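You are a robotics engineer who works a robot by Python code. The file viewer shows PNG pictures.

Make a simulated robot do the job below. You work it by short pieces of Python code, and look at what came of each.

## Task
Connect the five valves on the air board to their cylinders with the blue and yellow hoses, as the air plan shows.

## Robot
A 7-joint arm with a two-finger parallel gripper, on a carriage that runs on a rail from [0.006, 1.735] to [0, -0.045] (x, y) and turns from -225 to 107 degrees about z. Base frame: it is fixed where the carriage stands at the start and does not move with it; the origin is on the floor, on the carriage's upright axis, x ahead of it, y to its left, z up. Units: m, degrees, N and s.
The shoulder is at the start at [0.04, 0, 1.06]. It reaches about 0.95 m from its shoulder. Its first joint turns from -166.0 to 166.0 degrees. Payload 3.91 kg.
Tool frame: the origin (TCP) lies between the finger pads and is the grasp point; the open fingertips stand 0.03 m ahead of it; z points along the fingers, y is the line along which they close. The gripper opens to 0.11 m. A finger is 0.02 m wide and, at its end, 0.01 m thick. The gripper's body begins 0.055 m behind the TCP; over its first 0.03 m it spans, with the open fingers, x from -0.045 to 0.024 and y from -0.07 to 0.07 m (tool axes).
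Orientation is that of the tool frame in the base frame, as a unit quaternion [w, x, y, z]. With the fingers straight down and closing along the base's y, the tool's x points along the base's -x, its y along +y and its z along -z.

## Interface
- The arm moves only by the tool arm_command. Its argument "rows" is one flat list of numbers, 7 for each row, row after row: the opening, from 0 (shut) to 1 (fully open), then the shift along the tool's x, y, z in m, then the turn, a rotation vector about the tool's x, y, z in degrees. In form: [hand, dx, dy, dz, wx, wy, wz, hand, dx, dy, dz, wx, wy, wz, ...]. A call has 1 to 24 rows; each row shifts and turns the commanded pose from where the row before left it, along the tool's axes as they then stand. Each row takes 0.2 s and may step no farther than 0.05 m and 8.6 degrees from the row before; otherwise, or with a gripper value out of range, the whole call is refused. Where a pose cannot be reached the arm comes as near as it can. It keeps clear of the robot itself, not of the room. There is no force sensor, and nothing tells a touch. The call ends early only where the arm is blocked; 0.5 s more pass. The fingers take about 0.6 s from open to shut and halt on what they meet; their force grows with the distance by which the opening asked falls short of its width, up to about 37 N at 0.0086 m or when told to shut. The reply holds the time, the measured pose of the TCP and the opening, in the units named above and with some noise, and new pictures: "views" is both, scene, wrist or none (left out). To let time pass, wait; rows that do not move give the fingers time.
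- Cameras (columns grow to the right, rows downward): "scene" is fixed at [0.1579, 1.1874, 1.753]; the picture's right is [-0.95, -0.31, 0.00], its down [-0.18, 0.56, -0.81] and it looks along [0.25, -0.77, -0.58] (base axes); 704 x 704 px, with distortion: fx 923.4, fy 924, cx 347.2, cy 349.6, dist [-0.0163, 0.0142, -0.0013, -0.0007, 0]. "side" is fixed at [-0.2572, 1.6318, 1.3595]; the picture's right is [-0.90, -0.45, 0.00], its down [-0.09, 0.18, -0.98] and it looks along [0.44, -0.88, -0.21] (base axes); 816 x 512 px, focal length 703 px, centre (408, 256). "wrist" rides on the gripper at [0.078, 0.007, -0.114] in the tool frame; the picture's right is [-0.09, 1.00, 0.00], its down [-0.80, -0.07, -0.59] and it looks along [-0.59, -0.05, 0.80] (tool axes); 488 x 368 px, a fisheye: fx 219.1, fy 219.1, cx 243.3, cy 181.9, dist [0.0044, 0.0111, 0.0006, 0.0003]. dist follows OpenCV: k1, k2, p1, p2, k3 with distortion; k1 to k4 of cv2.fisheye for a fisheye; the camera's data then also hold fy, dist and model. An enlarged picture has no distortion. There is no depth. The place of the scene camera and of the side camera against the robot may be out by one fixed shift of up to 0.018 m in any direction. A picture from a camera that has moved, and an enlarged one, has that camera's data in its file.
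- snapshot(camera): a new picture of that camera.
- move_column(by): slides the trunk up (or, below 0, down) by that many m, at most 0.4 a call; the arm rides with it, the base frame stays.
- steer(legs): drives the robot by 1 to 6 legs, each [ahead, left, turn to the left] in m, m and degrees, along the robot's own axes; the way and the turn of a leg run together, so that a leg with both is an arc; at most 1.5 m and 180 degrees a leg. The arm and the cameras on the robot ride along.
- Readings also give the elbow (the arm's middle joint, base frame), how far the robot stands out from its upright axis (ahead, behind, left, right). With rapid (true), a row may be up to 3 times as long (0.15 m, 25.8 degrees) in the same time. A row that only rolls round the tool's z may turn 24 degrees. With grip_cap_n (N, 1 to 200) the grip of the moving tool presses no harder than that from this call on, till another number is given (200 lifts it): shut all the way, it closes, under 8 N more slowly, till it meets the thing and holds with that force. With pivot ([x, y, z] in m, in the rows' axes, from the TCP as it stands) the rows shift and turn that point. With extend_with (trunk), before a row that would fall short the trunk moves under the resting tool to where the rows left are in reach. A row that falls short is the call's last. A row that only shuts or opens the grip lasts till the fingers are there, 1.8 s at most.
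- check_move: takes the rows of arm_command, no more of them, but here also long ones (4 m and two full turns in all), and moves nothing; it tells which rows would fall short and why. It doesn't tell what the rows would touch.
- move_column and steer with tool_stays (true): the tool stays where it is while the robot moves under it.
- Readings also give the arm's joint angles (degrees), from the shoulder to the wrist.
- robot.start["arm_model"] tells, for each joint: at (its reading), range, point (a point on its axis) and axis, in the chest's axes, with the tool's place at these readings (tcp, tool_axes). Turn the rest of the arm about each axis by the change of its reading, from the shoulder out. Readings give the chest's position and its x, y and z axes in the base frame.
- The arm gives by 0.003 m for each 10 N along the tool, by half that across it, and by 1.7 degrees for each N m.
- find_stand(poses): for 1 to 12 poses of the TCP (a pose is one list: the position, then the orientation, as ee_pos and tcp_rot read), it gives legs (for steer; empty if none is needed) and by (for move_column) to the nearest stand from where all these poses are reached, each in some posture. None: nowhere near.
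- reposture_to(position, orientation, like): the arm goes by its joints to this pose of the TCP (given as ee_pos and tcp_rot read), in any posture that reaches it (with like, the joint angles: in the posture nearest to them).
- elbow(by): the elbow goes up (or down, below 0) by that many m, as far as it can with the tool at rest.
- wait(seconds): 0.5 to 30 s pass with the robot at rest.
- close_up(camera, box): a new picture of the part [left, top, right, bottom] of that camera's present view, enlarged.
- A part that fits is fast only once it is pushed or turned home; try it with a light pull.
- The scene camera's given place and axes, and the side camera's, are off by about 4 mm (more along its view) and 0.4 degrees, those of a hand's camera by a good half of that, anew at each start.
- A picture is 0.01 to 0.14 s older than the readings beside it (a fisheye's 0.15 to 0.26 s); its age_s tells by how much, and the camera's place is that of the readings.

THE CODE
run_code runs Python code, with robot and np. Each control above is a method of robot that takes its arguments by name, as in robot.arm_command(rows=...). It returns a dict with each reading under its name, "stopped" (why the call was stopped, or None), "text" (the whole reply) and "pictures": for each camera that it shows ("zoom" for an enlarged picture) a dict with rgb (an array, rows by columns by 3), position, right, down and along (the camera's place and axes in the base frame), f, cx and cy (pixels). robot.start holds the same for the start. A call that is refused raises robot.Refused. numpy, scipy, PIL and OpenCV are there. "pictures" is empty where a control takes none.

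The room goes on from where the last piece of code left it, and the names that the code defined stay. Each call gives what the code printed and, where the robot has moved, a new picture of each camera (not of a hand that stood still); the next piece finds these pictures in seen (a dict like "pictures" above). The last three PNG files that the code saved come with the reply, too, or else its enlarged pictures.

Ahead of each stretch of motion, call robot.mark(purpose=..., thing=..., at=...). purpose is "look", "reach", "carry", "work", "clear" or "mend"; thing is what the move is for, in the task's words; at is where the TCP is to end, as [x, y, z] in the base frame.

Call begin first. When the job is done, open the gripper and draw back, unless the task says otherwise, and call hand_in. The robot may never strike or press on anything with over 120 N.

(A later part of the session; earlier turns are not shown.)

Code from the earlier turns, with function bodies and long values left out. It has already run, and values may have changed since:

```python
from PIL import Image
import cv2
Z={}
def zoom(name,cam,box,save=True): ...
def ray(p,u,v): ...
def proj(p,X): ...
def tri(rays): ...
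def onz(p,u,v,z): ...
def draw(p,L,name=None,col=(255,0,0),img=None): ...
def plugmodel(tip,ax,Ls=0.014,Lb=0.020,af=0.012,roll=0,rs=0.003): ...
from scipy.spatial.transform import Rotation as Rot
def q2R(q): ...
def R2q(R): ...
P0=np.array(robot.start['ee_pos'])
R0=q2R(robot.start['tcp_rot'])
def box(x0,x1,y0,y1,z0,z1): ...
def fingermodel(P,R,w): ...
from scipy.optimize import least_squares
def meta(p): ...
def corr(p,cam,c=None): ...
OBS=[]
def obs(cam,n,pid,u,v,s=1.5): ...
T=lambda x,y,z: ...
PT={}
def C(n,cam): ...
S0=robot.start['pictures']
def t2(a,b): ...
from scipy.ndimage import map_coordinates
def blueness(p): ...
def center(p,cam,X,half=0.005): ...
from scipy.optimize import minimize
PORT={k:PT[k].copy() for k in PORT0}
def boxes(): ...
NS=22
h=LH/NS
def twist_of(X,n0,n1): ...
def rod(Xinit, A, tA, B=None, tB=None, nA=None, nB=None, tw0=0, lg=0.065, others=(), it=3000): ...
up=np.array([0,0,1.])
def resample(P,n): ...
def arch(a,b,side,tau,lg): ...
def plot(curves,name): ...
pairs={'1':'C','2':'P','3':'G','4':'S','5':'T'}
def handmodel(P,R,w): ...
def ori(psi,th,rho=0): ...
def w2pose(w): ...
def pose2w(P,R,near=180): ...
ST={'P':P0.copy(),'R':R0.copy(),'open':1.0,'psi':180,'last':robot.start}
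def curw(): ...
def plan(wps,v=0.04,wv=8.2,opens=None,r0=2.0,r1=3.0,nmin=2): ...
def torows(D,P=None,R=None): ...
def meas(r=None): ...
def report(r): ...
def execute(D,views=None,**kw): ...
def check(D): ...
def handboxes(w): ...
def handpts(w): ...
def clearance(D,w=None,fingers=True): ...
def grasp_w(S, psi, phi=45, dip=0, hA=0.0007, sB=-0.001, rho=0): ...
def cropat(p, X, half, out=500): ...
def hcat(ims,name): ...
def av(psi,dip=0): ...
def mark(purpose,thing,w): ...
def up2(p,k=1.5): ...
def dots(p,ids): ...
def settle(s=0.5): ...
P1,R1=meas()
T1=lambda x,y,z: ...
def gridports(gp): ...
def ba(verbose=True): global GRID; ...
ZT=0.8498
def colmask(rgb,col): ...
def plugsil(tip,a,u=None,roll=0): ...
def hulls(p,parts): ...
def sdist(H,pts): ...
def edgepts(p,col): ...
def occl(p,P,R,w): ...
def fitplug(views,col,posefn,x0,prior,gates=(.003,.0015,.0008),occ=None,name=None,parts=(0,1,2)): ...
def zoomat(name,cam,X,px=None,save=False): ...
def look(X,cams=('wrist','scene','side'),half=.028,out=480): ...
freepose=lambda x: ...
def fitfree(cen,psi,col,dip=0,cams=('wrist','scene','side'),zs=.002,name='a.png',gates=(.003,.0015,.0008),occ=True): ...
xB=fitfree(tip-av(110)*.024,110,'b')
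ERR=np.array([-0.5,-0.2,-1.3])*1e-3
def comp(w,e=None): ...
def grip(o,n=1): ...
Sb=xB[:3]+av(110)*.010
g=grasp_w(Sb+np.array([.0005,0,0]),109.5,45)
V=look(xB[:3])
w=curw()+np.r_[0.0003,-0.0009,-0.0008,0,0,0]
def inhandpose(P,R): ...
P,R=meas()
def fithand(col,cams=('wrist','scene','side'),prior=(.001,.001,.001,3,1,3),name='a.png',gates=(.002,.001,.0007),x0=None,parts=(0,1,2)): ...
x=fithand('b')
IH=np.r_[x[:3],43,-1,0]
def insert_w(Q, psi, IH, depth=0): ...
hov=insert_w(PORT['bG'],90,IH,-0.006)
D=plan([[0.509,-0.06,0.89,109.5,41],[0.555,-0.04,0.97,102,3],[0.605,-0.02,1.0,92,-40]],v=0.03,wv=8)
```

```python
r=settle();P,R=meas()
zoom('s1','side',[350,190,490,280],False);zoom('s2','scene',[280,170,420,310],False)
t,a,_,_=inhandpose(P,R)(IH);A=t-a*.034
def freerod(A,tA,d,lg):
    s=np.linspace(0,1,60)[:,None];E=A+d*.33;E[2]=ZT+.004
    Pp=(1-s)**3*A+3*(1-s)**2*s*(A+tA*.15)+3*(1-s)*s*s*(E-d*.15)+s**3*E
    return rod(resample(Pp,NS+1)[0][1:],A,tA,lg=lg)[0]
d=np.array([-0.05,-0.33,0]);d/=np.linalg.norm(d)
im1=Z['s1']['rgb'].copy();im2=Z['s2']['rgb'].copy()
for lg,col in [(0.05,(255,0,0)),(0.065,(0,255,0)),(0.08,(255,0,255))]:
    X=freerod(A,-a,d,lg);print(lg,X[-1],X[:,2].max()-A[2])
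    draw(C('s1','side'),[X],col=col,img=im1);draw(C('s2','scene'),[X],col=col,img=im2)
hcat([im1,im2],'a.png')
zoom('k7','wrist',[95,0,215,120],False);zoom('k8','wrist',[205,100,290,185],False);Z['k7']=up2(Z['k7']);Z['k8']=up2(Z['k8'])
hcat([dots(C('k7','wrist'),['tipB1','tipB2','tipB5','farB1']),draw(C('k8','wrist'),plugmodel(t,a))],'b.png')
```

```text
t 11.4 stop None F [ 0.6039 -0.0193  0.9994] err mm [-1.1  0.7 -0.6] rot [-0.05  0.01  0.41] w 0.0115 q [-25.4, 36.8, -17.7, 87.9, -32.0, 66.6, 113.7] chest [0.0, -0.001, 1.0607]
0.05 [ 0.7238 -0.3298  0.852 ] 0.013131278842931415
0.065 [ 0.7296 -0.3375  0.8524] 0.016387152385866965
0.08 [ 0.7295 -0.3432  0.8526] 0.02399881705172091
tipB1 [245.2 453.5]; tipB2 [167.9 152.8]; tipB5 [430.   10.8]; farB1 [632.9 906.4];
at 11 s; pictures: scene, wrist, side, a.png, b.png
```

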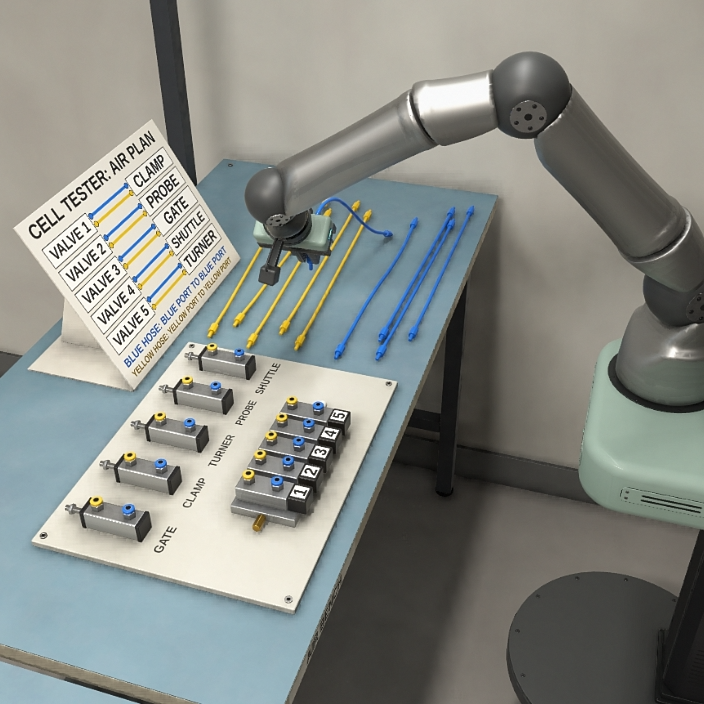

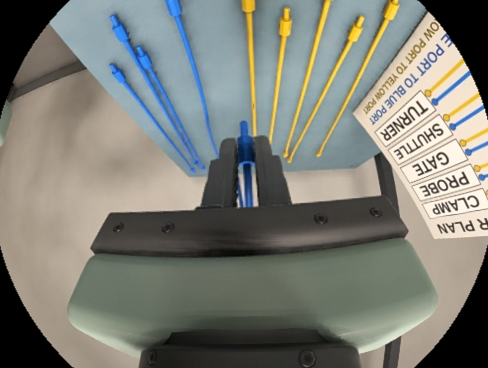

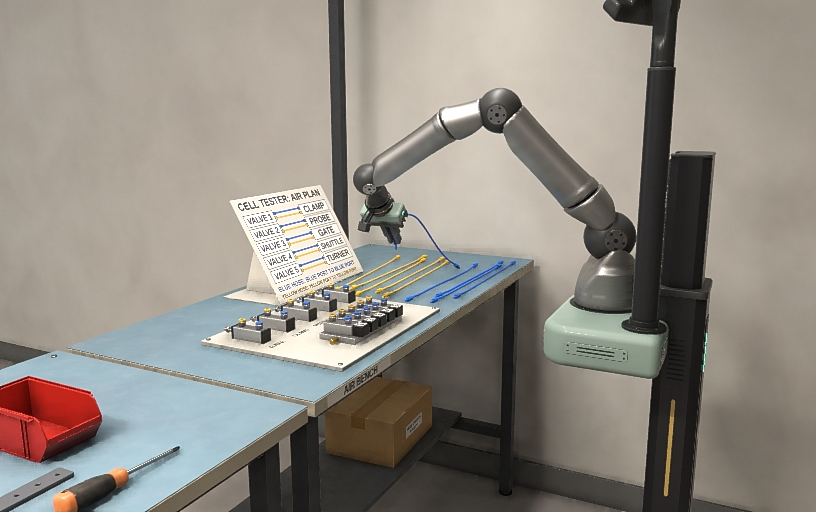

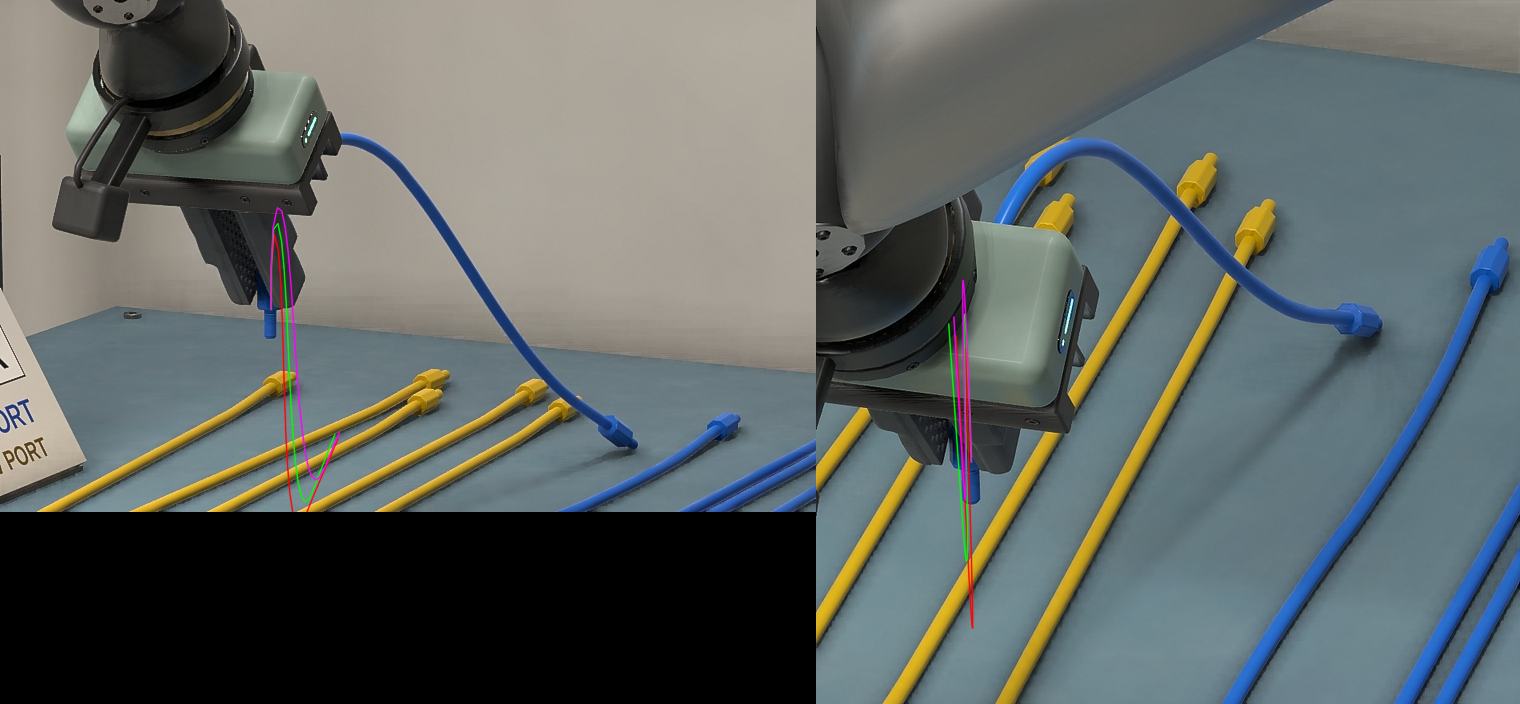

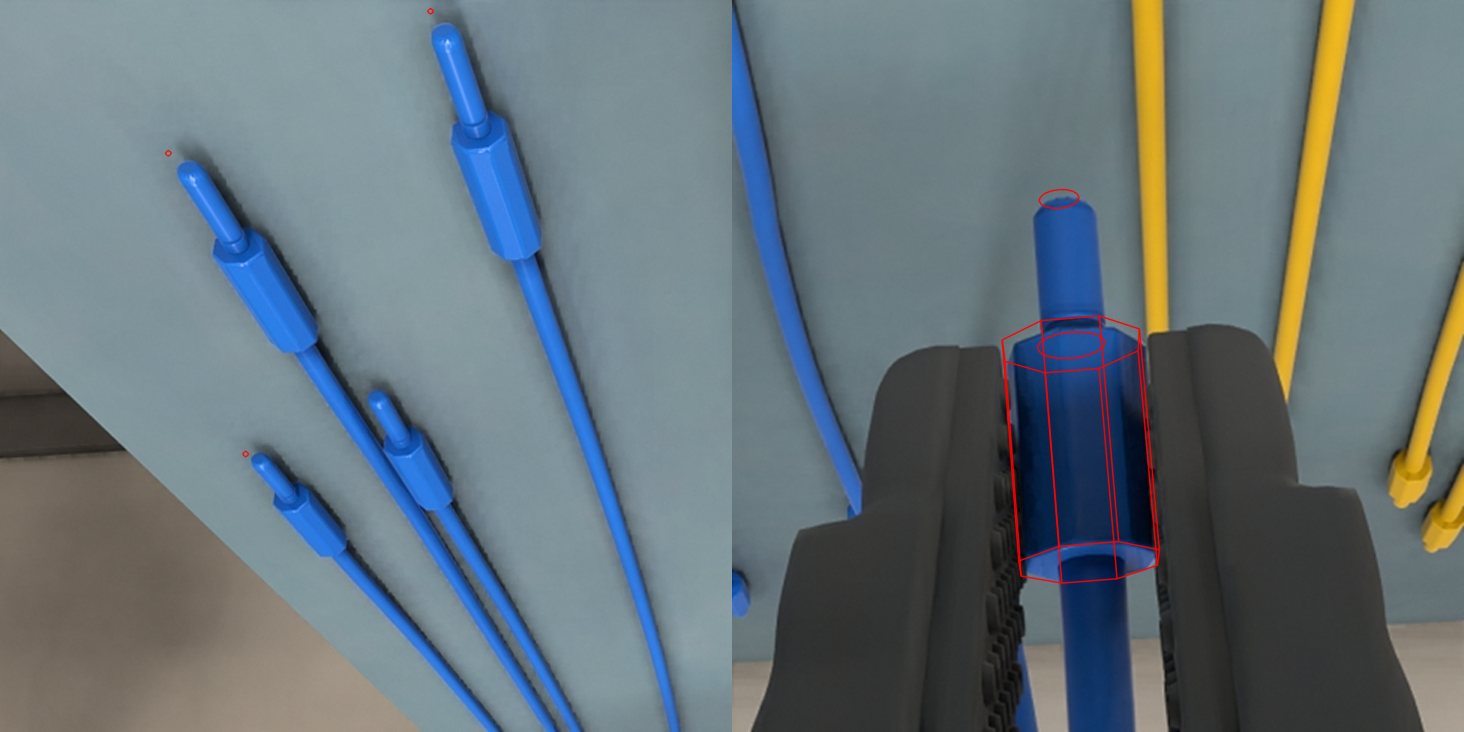

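```python
obs('wrist','k7','tipB1',257,456,2);obs('wrist','k7','tipB2',186,165,2.5);obs('wrist','k7','tipB5',442,28,2.5)
ba()
for k in PT:
    if k not in PORT: print(k,PT[k])
tf,e=tri([ray(C('s1','side'),635,446),ray(C('s2','scene'),1379-816,326)]);print(tf,e)
bf,e=tri([ray(C('s1','side'),610,424),ray(C('s2','scene'),1345-816,319)]);print(bf,e)
def pinrod(A,tA,E,lg,L=0.44+0.034,mplug=0.0):
    # planar elastica, clamped at A, pinned at E
    d=E-A;dz=d[2];d[2]=0;dx=np.linalg.norm(d);d/=dx;n=24;hh=np.r_[[0.44/(n-1)]*(n-1),.034];th0=np.arctan2(tA[2],tA@d)
    def pts(th): return np.r_[0,np.cumsum(hh*np.cos(th))],np.r_[0,np.cumsum(hh*np.sin(th))]
    def En(th):
        x,z=pts(th);k=np.diff(np.r_[th0,th]);w=np.ones(n)/hh[0];w[0]*=2;w[-1]*=2
        m=hh.copy();m[-1]+=mplug
        return (.5*(w*k*k).sum()+((z[1:]+z[:-1])/2*m).sum()/lg**3)/10
    s=minimize(En,np.linspace(th0,-1,n).clip(-1,2)-np.sin(np.linspace(0,np.pi,n)),constraints={'type':'eq','fun':lambda th:(np.array(pts(th))[:,-1]-[dx,dz])*10},method='SLSQP',options=dict(maxiter=500))
    x,z=pts(s.x);return A+x[:,None]*d+z[:,None]*up
im1=Z['s1']['rgb'].copy();im2=Z['s2']['rgb'].copy()
for lg,col in [(0.07,(255,0,0)),(0.09,(0,255,0)),(0.12,(255,0,255)),(0.2,(255,255,255))]:
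    X=pinrod(A,-a,tf,lg);print(lg,X[-1],X[:,2].max()-A[2])
    draw(C('s1','side'),[X],col=col,img=im1);draw(C('s2','scene'),[X],col=col,img=im2)
hcat([im1,im2],'a.png')
x=fithand('b',name='b.png')
```

```text
scene [ 0.9628 -7.8473 -9.9762] [-0.2226 -0.0091  0.3257]
side [ 2.2949 -5.5532 -8.0746] [-0.0544 -0.0742  0.0343]
wrist [-1.8798  0.0511  4.9985] [ 0.1227 -0.0081 -0.0295]
cost 37.0017906750614 269
grid [509.8408 303.721   -4.2268  40.0317  39.7896 909.7611 163.9624  -0.2219  88.0544  45.917  901.384 ] 
 sd [0.6592 0.5524 1.6801 0.096  0.1755 0.3997 0.3012 0.342  0.1309 0.1865 0.4219]
farB1 [ 0.436  -0.5456  0.8564]
farB4 [ 0.544  -0.5339  0.8561]
screw [0.4426 0.0858 0.8609]
tipB1 [ 0.4421 -0.0423  0.8553]
tipB2 [0.4791 0.0247 0.8557]
tipB5 [0.5439 0.0412 0.8558]
[ 0.5667 -0.3863  0.8517] [0.00026385718279891727, 0.0002638571827989235]
[ 0.5722 -0.3598  0.8685] [0.0010985964132460664, 0.0010985964132460763]
0.07 [ 0.5667 -0.3863  0.8517] 0.01578238692046985
0.09 [ 0.5667 -0.3863  0.8517] 0.025497720456123307
0.12 [ 0.5667 -0.3863  0.8517] 0.04774919757164353
0.2 [ 0.5667 -0.3863  0.8517] 0.05689636462902703
in hand [-1.7384  0.135  30.8153] [47.4279 -0.5082 -0.1024] sd [0.1762 0.0575 0.2408] [0.8558 0.1934 2.9127] tip [ 0.6038 -0.0181  0.9761] axis [-0.0145  0.1279 -0.9917]
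at 11 s; pictures: a.png, b.png
```

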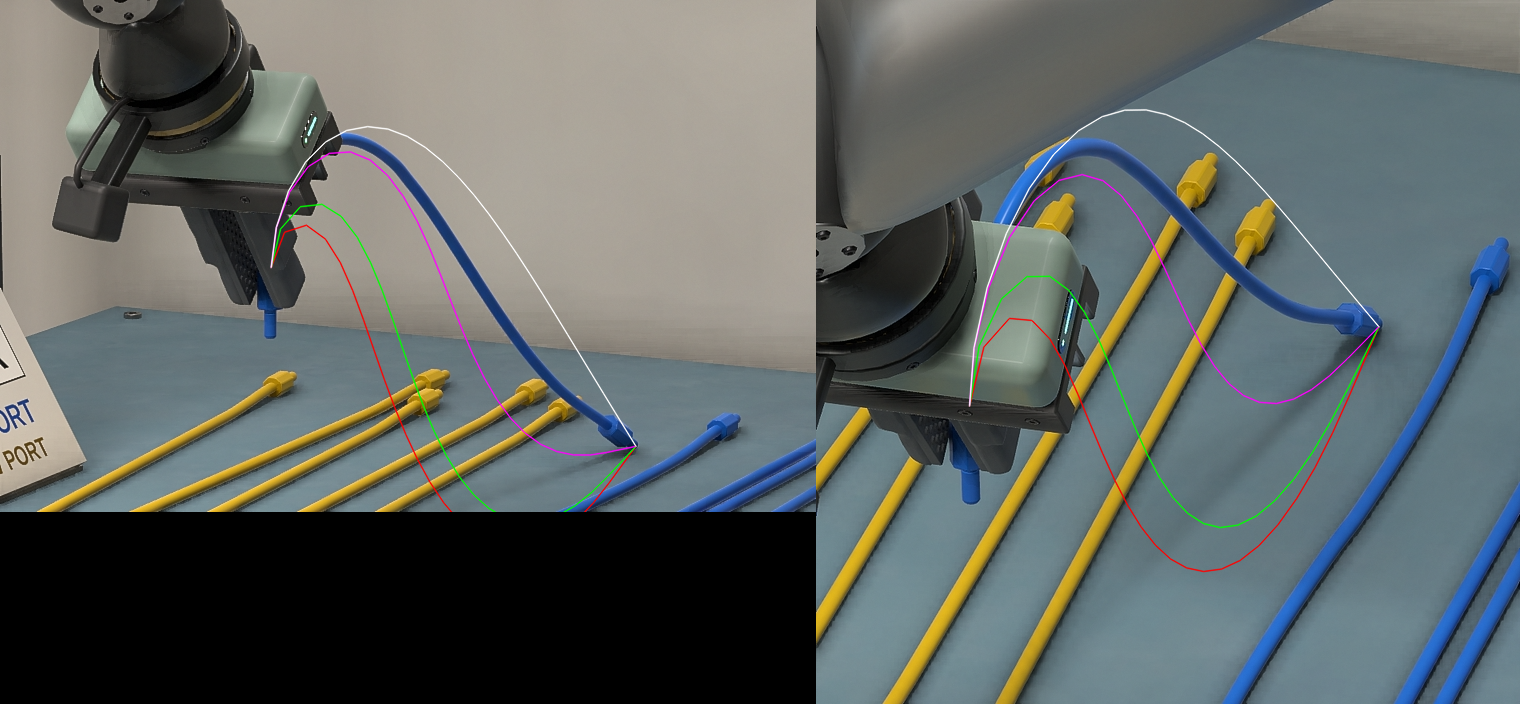

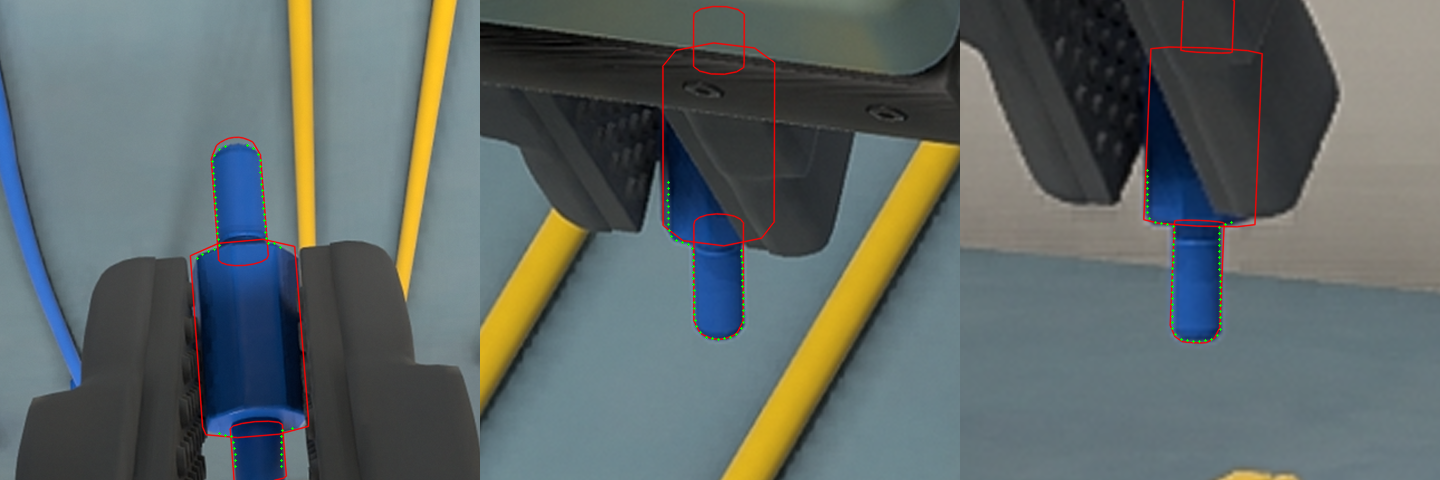

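```python
im1=Z['s1']['rgb'].copy();im2=Z['s2']['rgb'].copy()
for lg,col in [(0.13,(255,0,0)),(0.14,(0,255,0)),(0.15,(255,0,255))]:
    X=pinrod(A,-a,tf,lg,mplug=0.03)
    draw(C('s1','side'),[X],col=col,img=im1);draw(C('s2','scene'),[X],col=col,img=im2)
hcat([im1,im2],'a.png')
for lg,nm in [(0.125,'b.png'),(0.14,'c.png')]:
    cv=[]
    for v,c in pairs.items():
        for tau,col in [(0,(230,170,0)),(120,(0,0,255)),(-120,(255,0,0))]:
            X,tw=arch('y'+v,'y'+c,1,-tau,lg);cv.append((X,col))
    plot(cv,nm)
for lg in (0.13,0.14,0.15):
    A_=PORT['bG']+up*.02
    X=freerod(A_,up,np.array([-.2,-.98,0]),lg);print(lg,X[-1],X[:,2].max(),np.degrees(np.arcsin((X[-2]-X[-1])[2]/h)),np.linalg.norm((X[-1]-A_)[:2]))
```

```text
0.13 [0.598  0.1038 0.8605] 0.9810404566447836 13.244730202158193 0.3828896685667329
0.14 [0.5994 0.1106 0.8606] 0.9879805298302254 21.83174185959784 0.37586407387190246
0.15 [0.6009 0.1179 0.8607] 0.9935964601754798 28.233714830719272 0.36849527326439246
at 11 s; pictures: a.png, b.png, c.png
```

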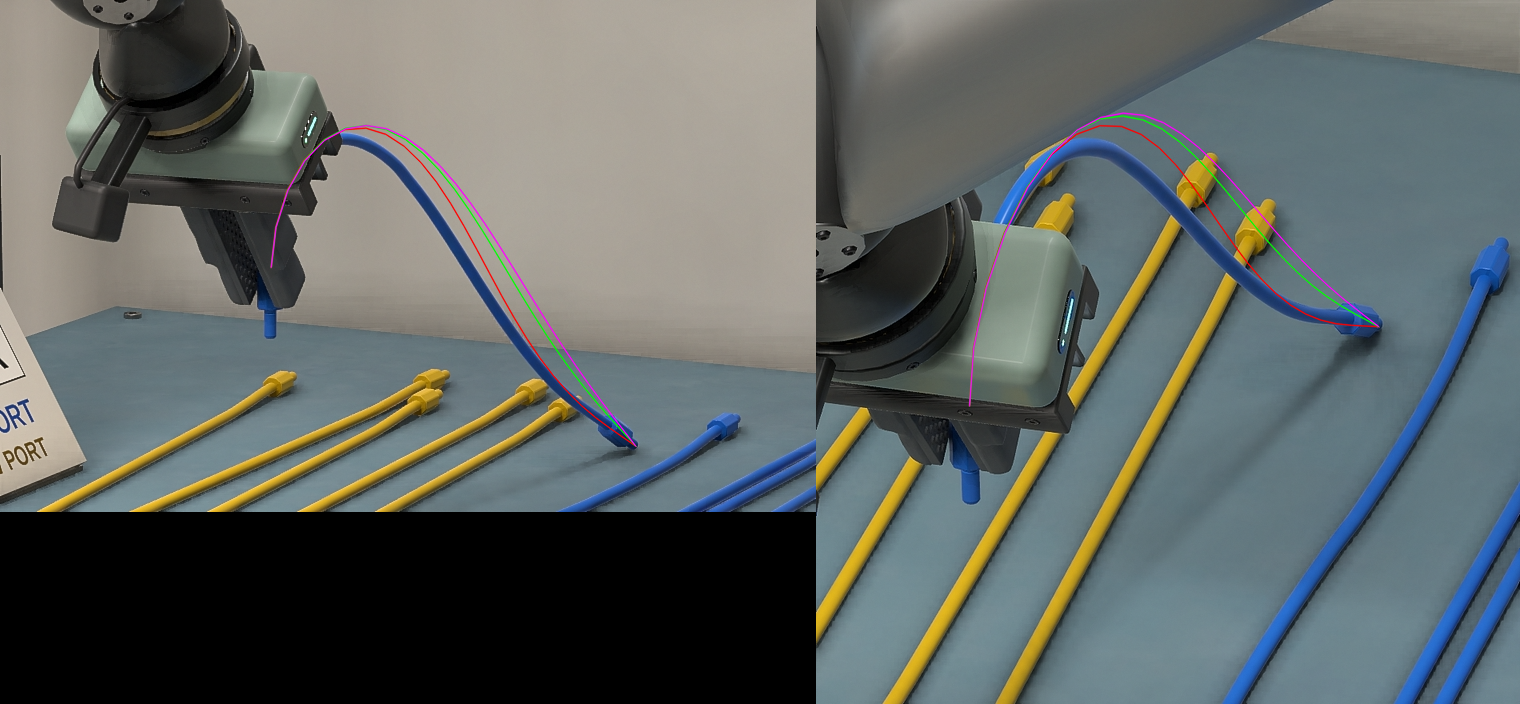

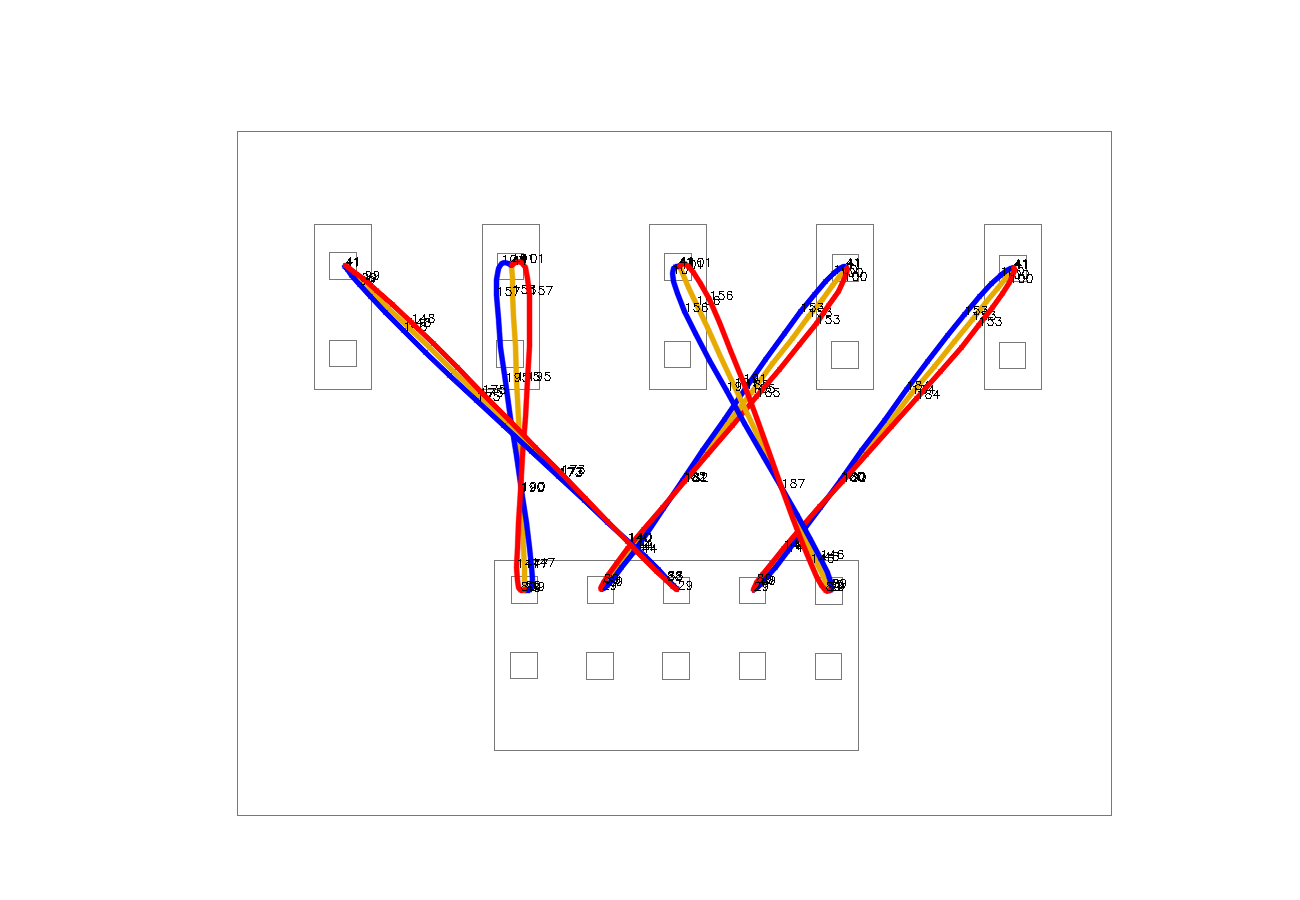

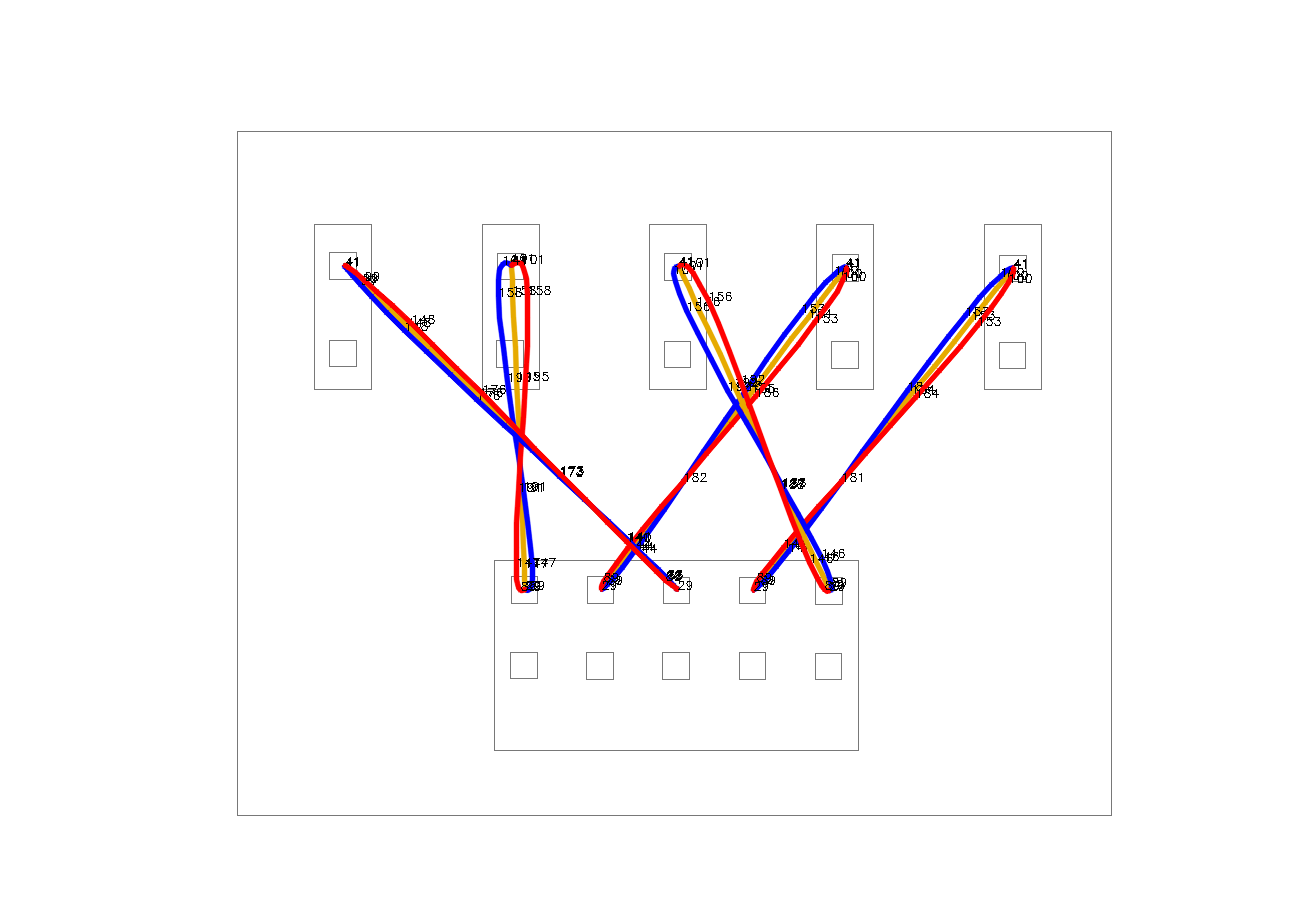

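```python
IH=x.copy()
def drive(dy):
    c0=np.array(ST['last']['chest position']);a0=np.array(ST['last']['chest axes']).T
    r=robot.steer(legs=[[0,float(dy),0]]);ST['last']=r
    c1=np.array(r['chest position']);a1=np.array(r['chest axes']).T
    yaw=np.arctan2(a1[1,0],a1[0,0])-np.arctan2(a0[1,0],a0[0,0]);M=Rot.from_rotvec([0,0,yaw]).as_matrix()
    c1[2]=c0[2];ST['P']=c1+M@(ST['P']-c0);ST['R']=M@ST['R'];report(r);print(r['robot x, y, heading'],r['chest axes']);return r
r=drive(0.28)
hov=insert_w(PORT['bG'],97,IH,-0.007)
D=plan([[0.615,0.36,0.99,95,-45],hov+np.r_[-.004,-.008,0.015,0,0,0],hov],v=0.025,r1=4)
print(len(D),check(D),clearance(D))
```

```text
t 13.5 stop None F [0.6055 0.2586 0.9995] err mm [ 0.7 -1.5 -0.5] rot [-0.02  0.03 -0.03] w 0.0114 q [-25.3, 37.0, -17.7, 87.5, -31.7, 67.0, 113.7] chest [-0.0002, 0.2791, 1.0603]
[-0.0007, 0.274, 0.0] [[1.0, 0.0, 0.0], [0.0, 1.0, -0.0001], [0.0, 0.0001, 1.0]]
14 every row is in reach {'fingers': (22.9, 13), 'body': (101.0, 13), 'cam': (97.3, 13)}
at 13 s; pictures: scene, wrist, side
```

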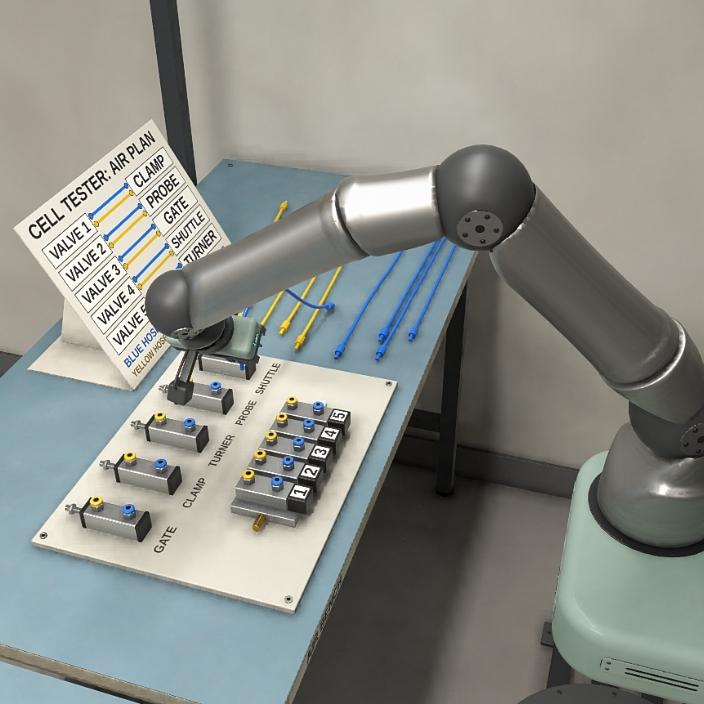

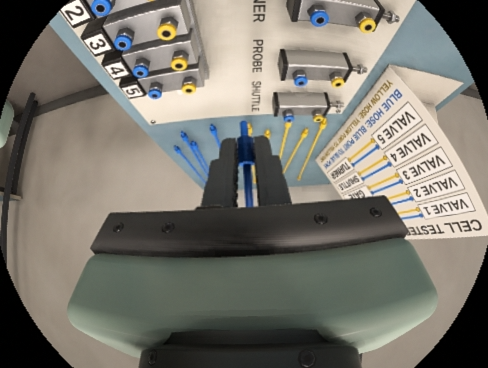

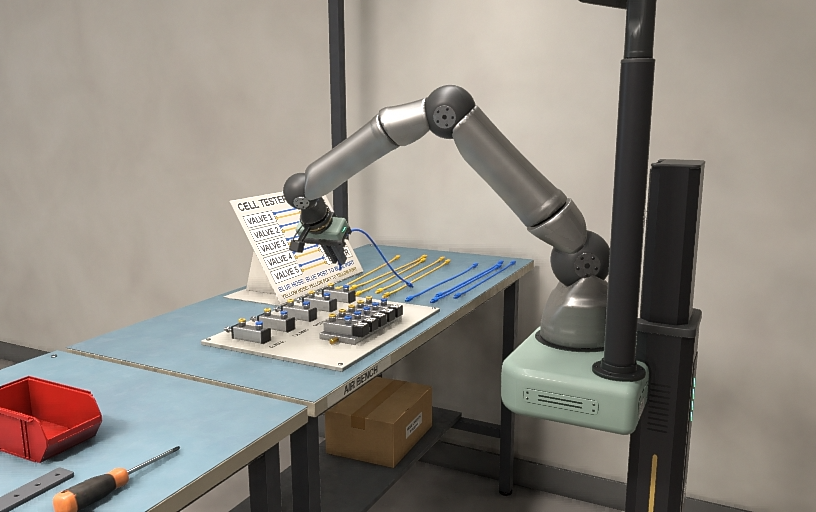

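```python
r=settle()
def findport(p,k,show=True):
    # centre of the dark hole in a port's collar, by fitting the predicted ellipse
    X=PORT[k];q=cropat(p,X,0.012,240);g=q['rgb'].astype(float);col=colmask(q['rgb'],k[0])
    th=np.linspace(0,2*np.pi,48,endpoint=False);ring=lambda r,dz=0:proj(q,X+np.c_[r*np.cos(th),r*np.sin(th),0*th+dz])
    inn=np.vstack([ring(.0012),ring(.0022),ring(.0029)]);out=np.vstack([ring(.0044),ring(.0050)]);cs_=cv2.GaussianBlur(col,(0,0),2.5)
    sc=lambda d:map_coordinates(cs_,(out+d).T[::-1],order=1).mean()-map_coordinates(cs_,(inn+d).T[::-1],order=1).mean()
    G=np.array([[a,b] for a in range(-45,46,3) for b in range(-45,46,3)],float);d=G[np.argmax([sc(x) for x in G])]
    d=minimize(lambda x:-sc(x),d,method='Nelder-Mead',options=dict(initial_simplex=d+np.array([[0,0],[2,0],[0,2.]]),xatol=.05)).x
    im=q['rgb'].copy();cv2.polylines(im,[np.round((ring(.0036)+d)*16).astype(np.int32)],True,(255,0,0),1,cv2.LINE_AA,4);cv2.circle(im,(120,120),2,(0,255,0),-1);cv2.putText(im,k,(3,18),0,.6,(255,0,255),2)
    uv=proj(p,X)[0]+d*p['f']/q['f'];return uv,d*0.1,sc(d),im
def portshots(ks,cam='wrist',add=True,name='a.png',minscore=.5):
    ims=[];out=[]
    for k in ks:
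        p=zoomat('t',cam,PORT[k]);uv,d,s,im=findport(p,k);ims.append(im);print(k,'off mm',d.round(2),'score %.2f'%s,end=' | ')
        out.append((cam,meta(Z['t']),k,uv,1.5))
    print()
    while len(ims)%6: ims.append(np.zeros_like(ims[0]))
    Image.fromarray(np.vstack([np.hstack(ims[i:i+6]) for i in range(0,len(ims),6)])).save(name);return out
o=portshots(['y3','y4','y5','b3','b4','b5','bT','yT','bP','yP','bS','yS'])
```

```text
t 14.0 stop None F [0.6054 0.2594 0.9999] err mm [ 0.6 -0.7 -0.1] rot [ 0.03 -0.02  0.08] w 0.0114 q [-25.3, 37.0, -17.7, 87.5, -31.7, 67.0, 113.8] chest [-0.0002, 0.2796, 1.0603]
y3 off mm [0.93 2.22] score 0.92 | y4 off mm [0.61 1.69] score 0.90 | y5 off mm [0.46 1.37] score 0.88 | b3 off mm [1.08 2.1 ] score 0.92 | b4 off mm [0.77 1.68] score 0.89 | b5 off mm [0.47 1.2 ] score 0.87 | bT off mm [-0.53  2.77] score 0.93 | yT off mm [-0.99  3.01] score 0.92 | bP off mm [-0.5   1.99] score 0.88 | yP off mm [-0.79  1.99] score 0.87 | bS off mm [-0.61  1.31] score 0.80 | yS off mm [-0.76  1.48] score 0.80 |
at 14 s; pictures: scene, wrist, side, a.png
```

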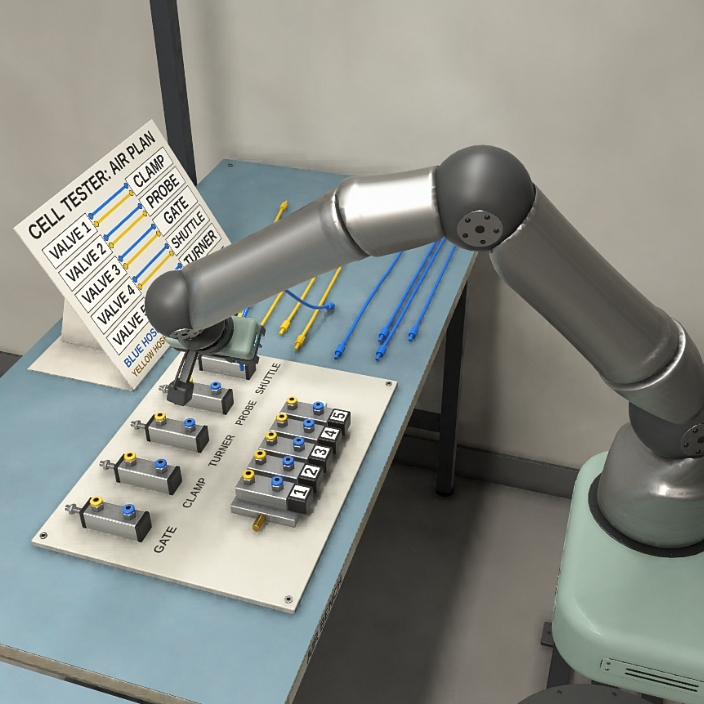

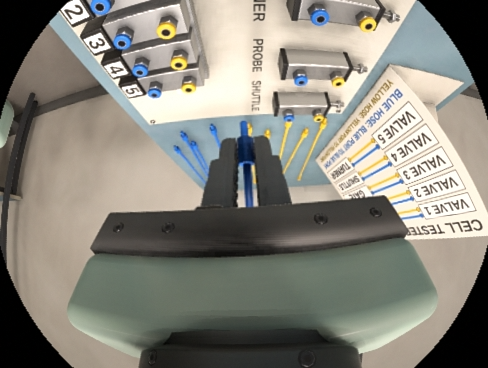

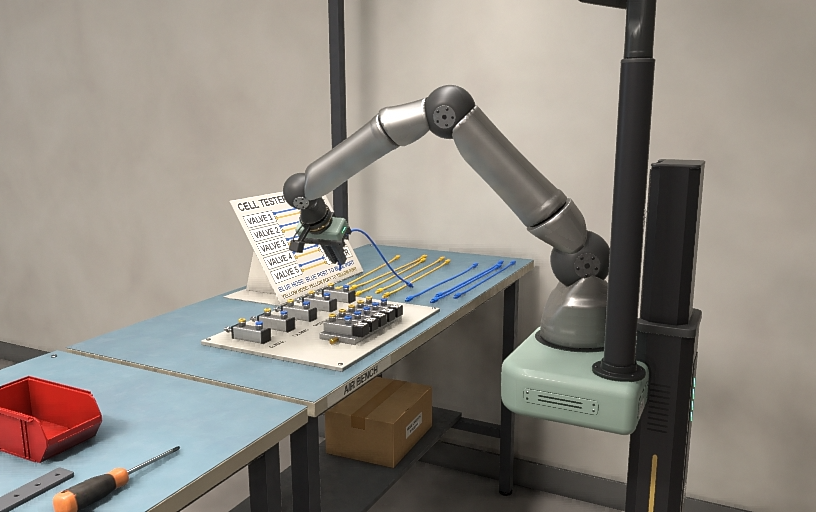

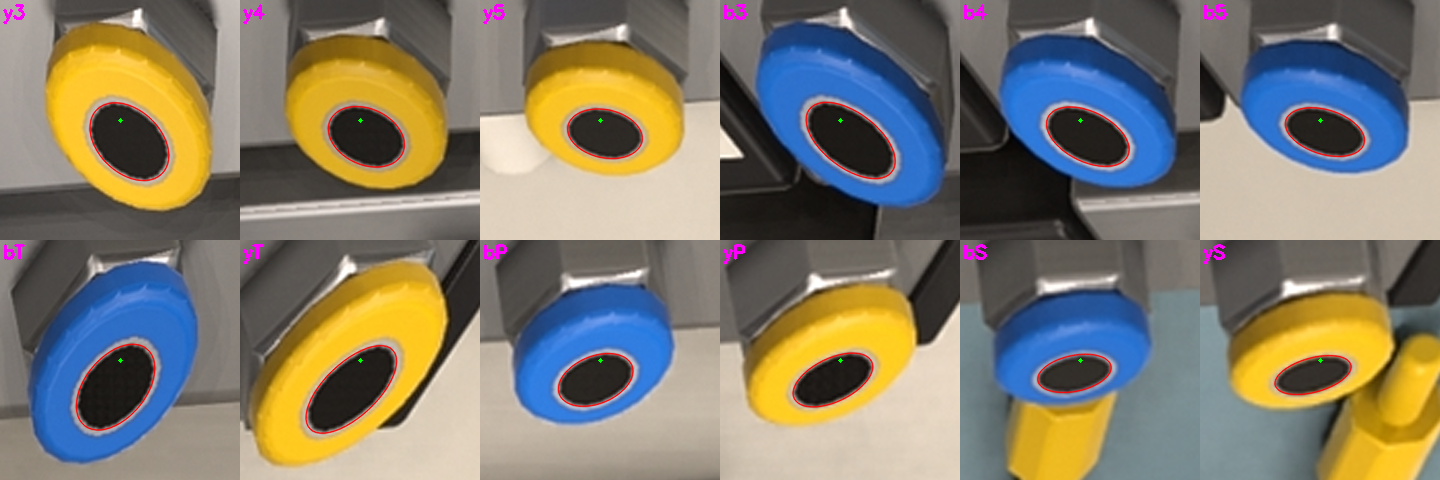

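```python
def tippix(p,col,tip,a,occ=None):
    E=edgepts(p,col);k=np.linalg.norm(tip-p['position'])/p['f']
    if occ is not None: E=E[sdist(occl(p,*occ),E)*k>0.0008]
    S=plugsil(tip,a);H=hulls(p,S[:1]);Hb=hulls(p,[plugsil(tip+a*.003,a)[1]]);d=np.zeros(2)
    for gate in (.003,.0015,.0007):
        e=E[(np.abs(sdist(H,E-d))*k<gate)&(sdist(Hb,E-d)*k>0.0003)]
        s=least_squares(lambda x:np.r_[(sdist(H,e-x[:2])-x[2])*k/.0002,x[2]*k/.0001],np.r_[d,0],loss='cauchy');d=s.x[:2]
    im=p['rgb'].copy();cv2.polylines(im,[np.round((H[0]+d)*16).astype(np.int32)],True,(255,0,0),1,cv2.LINE_AA,4)
    for q in e[::3]: cv2.circle(im,tuple(np.round(q).astype(int)),1,(0,255,0),-1)
    return proj(p,tip)[0]+d,d*k*1000,s.x[2]*k*1000,im
def tipobs(col,pid,cams=('wrist','scene','side'),name='b.png'):
    P,R=meas();t,a,_,_=inhandpose(P,R)(IH);ims=[];out=[]
    for c in cams:
        p=zoomat('t',c,t);q=cropat(p,t-a*.006,.02,400);uv,d,b,im=tippix(q,col,t,a,(P,R,ST['last']['width']));ims.append(im);print(c,d.round(2),round(b,2),end=' | ')
        k=q['f']/p['f'];out.append((c,meta(Z['t']),pid,np.array([(uv[0]-q['cx'])/k+p['cx'],(uv[1]-q['cy'])/k+p['cy']]),1.5 if c=='wrist' else .8))
    print();hcat(ims,name);return out
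o2=tipobs('b','held1')
# finger corners: the pad body lies 0.65 mm outside the nominal face
for i,ob in enumerate(OBS):
    if ob[0]=='wrist' and not isinstance(ob[2],str) and abs(ob[1]['position'][0]-0.1582)<1e-3:
        l=R0.T@(ob[2]-P0);l[1]=np.sign(l[1])*.05565;OBS[i]=(ob[0],ob[1],P0+R0@l,ob[3],5)
OBS+=o+o2
ba()
def showres(tag=None):
    for ob in OBS:
        if ob[0]=='wrist' and (tag is None or np.allclose(ob[1]['position'],tag)):
            X=PT[ob[2]] if isinstance(ob[2],str) else ob[2];q=corr(ob[1],ob[0]);print(ob[2],((proj(q,X)[0]-ob[3])*np.linalg.norm(X-q['position'])/q['f']*1000).round(2),end='; ')
showres()
```

```text
wrist [0.31 0.57] -0.17 | scene [-0.59  0.98] -0.16 | side [-0.37  0.27] -0.07 | 
scene [ -0.0105 -10.2739  -7.4349] [-0.3349 -0.072   0.389 ]
side [ 2.0518 -7.2245 -4.8921] [-0.152  -0.1005  0.0787]
wrist [-2.012   0.2101  3.8541] [ 0.125   0.0047 -0.023 ]
cost 39.62570105064708 305
grid [509.8136 303.3325  -5.3157  39.9162  39.8468 910.5267 164.0705  -0.1644  87.8946  45.9804 902.1469] 
 sd [0.3865 0.4569 1.1559 0.0848 0.1541 0.3092 0.2648 0.2677 0.1144 0.1659 0.3355]
b5 [ 2.59 -0.39]; b4 [1.4  0.53]; b3 [0.75 0.55]; b2 [0.72 1.5 ]; b1 [1.4  1.47]; y5 [2.46 1.29]; y4 [1.06 1.8 ]; y3 [0.14 2.32]; y2 [-2.19  1.84]; y1 [-4.05  2.32]; bG [1.76 1.63]; yG [0.05 0.58]; bC [1.58 1.23]; yC [1.61 0.59]; bT [1.7  0.76]; yT [3.04 0.49]; bP [0.1  0.24]; yP [2.33 1.28]; screw [1.14 0.21]; farB1 [ 0.25 -0.44]; farB4 [ 0.33 -0.67]; tipB1 [-0.6  -0.91]; tipB2 [-0.56 -0.3 ]; tipB5 [-0.88 -0.42]; screw [ 0.5  -0.03]; bP [-1.37  0.5 ]; yP [0.35 0.48]; [ 0.2244 -0.4335  1.1317] [ 0.24 -0.46]; [ 0.2444 -0.4336  1.1317] [0.48 0.13]; [ 0.2246 -0.3222  1.1317] [ 0.41 -0.35]; [ 0.2446 -0.3223  1.1317] [0.52 0.09]; bS [-3.2   3.41]; yS [-3.88  3.53]; bP [-3.79  5.44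]; yP [-4.29  5.88]; bT [-3.64  6.27]; yT [-4.84  8.38]; y5 [-1.52  4.41]; b5 [-1.51  3.99]; y4 [-1.6   5.83]; b4 [-1.76  6.41]; y3 [-0.37  5.88]; b3 [-0.81  7.48]; screw [0.3  1.34]; tipB2 [0.37 0.97]; tipB5 [-0.37  0.93]; [ 0.5024 -0.082   0.9081] [0.07 0.01]; [ 0.5239 -0.0742  0.9082] [-0.34  0.26]; tipB1 [-1.75  0.81]; tipB2 [-2.51  0.2 ]; tipB5 [-1.32 -0.22]; y3 [-0.21 -0.49]; y4 [-0.08 -0.3 ]; y5 [-0.1  -0.22]; b3 [-0.01 -0.46]; b4 [-0.04 -0.37]; b5 [ 0.05 -0.07]; bT [ 0.12 -0.97]; yT [ 0.1  -1.29]; bP [ 0.25 -0.76]; yP [ 0.33 -0.76]; bS [ 0.37 -0.35]; yS [ 0.4  -0.52]; held1 [-0.07 -0.3 ];
at 14 s; pictures: b.png
```

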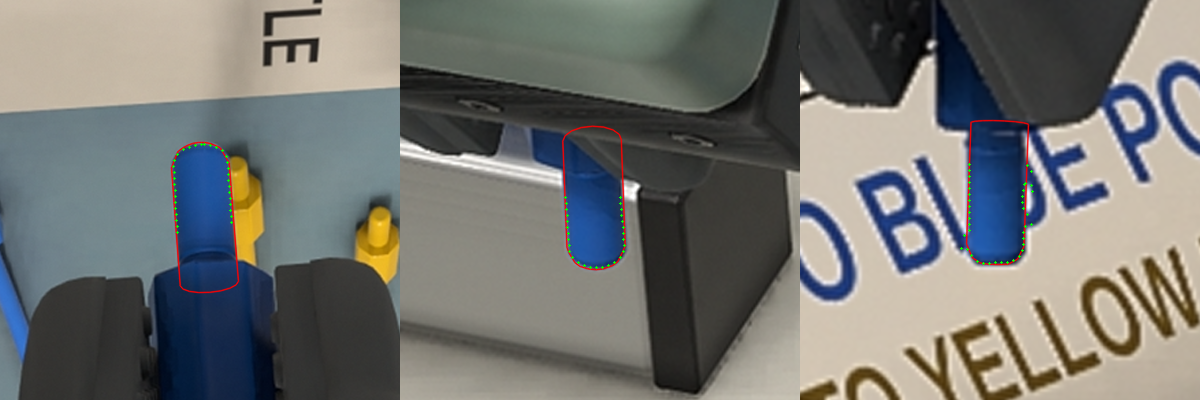

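```python
HE=[]
def handeye(pic,P,R):
    B=np.stack([pic['right'],pic['down'],pic['along']],1);HE.append(np.r_[R.T@(pic['position']-P),Rot.from_matrix(R.T@B).as_rotvec()])
handeye(S0['wrist'],P0,R0);handeye(Z['k1'],P1,R1);handeye(robot.snapshot(camera='wrist')['pictures']['wrist'],*meas())
print(np.array(HE))
x=fithand('b',name='b.png',prior=(.001,.0005,.001,2,.7,2));IH=x.copy()
hov=insert_w(PORT['bG'],97,IH,-0.007)
D=plan([[0.615,0.36,0.99,95,-45],hov+np.r_[-.004,-.008,0.015,0,0,0],hov],v=0.025,r1=4)
r=execute(D);r=settle()
V=look(PORT['bG']+up*.01);P,R=meas();t,a,_,_=inhandpose(P,R)(IH)
th=np.linspace(0,2*np.pi,25);circ=lambda X,r:X+np.c_[r*np.cos(th),r*np.sin(th),0*th]
hcat([draw(v,plugmodel(t,a)[:2]+[circ(PORT['bG'],.0036)]) for v in V],'a.png');print(t-PORT['bG'],a)
```

```text
[[ 0.0763  0.0061 -0.1137 -0.4825 -0.5249  1.5948]
 [ 0.0779  0.0069 -0.1143 -0.4839 -0.5293  1.5957]
 [ 0.0764  0.0078 -0.1135 -0.4791 -0.5281  1.5986]]
in hand [-1.3667  0.1906 30.0074] [ 46.0795  -0.2439 -15.5808] sd [0.1356 0.0554 0.1916] [0.6303 0.1862 2.8672] tip [0.6054 0.2609 0.9769] axis [-0.0078  0.1062 -0.9943]
t 17.2 stop None F [0.6756 0.479  0.9316] err mm [ 1.1 -0.  -0.6] rot [ 0.29 -0.24 -0.09] w 0.0113 q [-36.1, 66.5, -14.4, 43.7, -29.0, 89.2, 116.7] chest [-0.0002, 0.2796, 1.0603]
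t 17.7 stop None F [0.6756 0.4789 0.9317] err mm [ 1.1 -0.1 -0.5] rot [ 0.29 -0.24 -0.09] w 0.0113 q [-36.1, 66.4, -14.4, 43.8, -29.0, 89.2, 116.7] chest [-0.0002, 0.2796, 1.0603]
[ 0.0012 -0.      0.0065] [ 0.0041  0.0051 -1.    ]
at 18 s; pictures: scene, wrist, side, b.png, a.png
```

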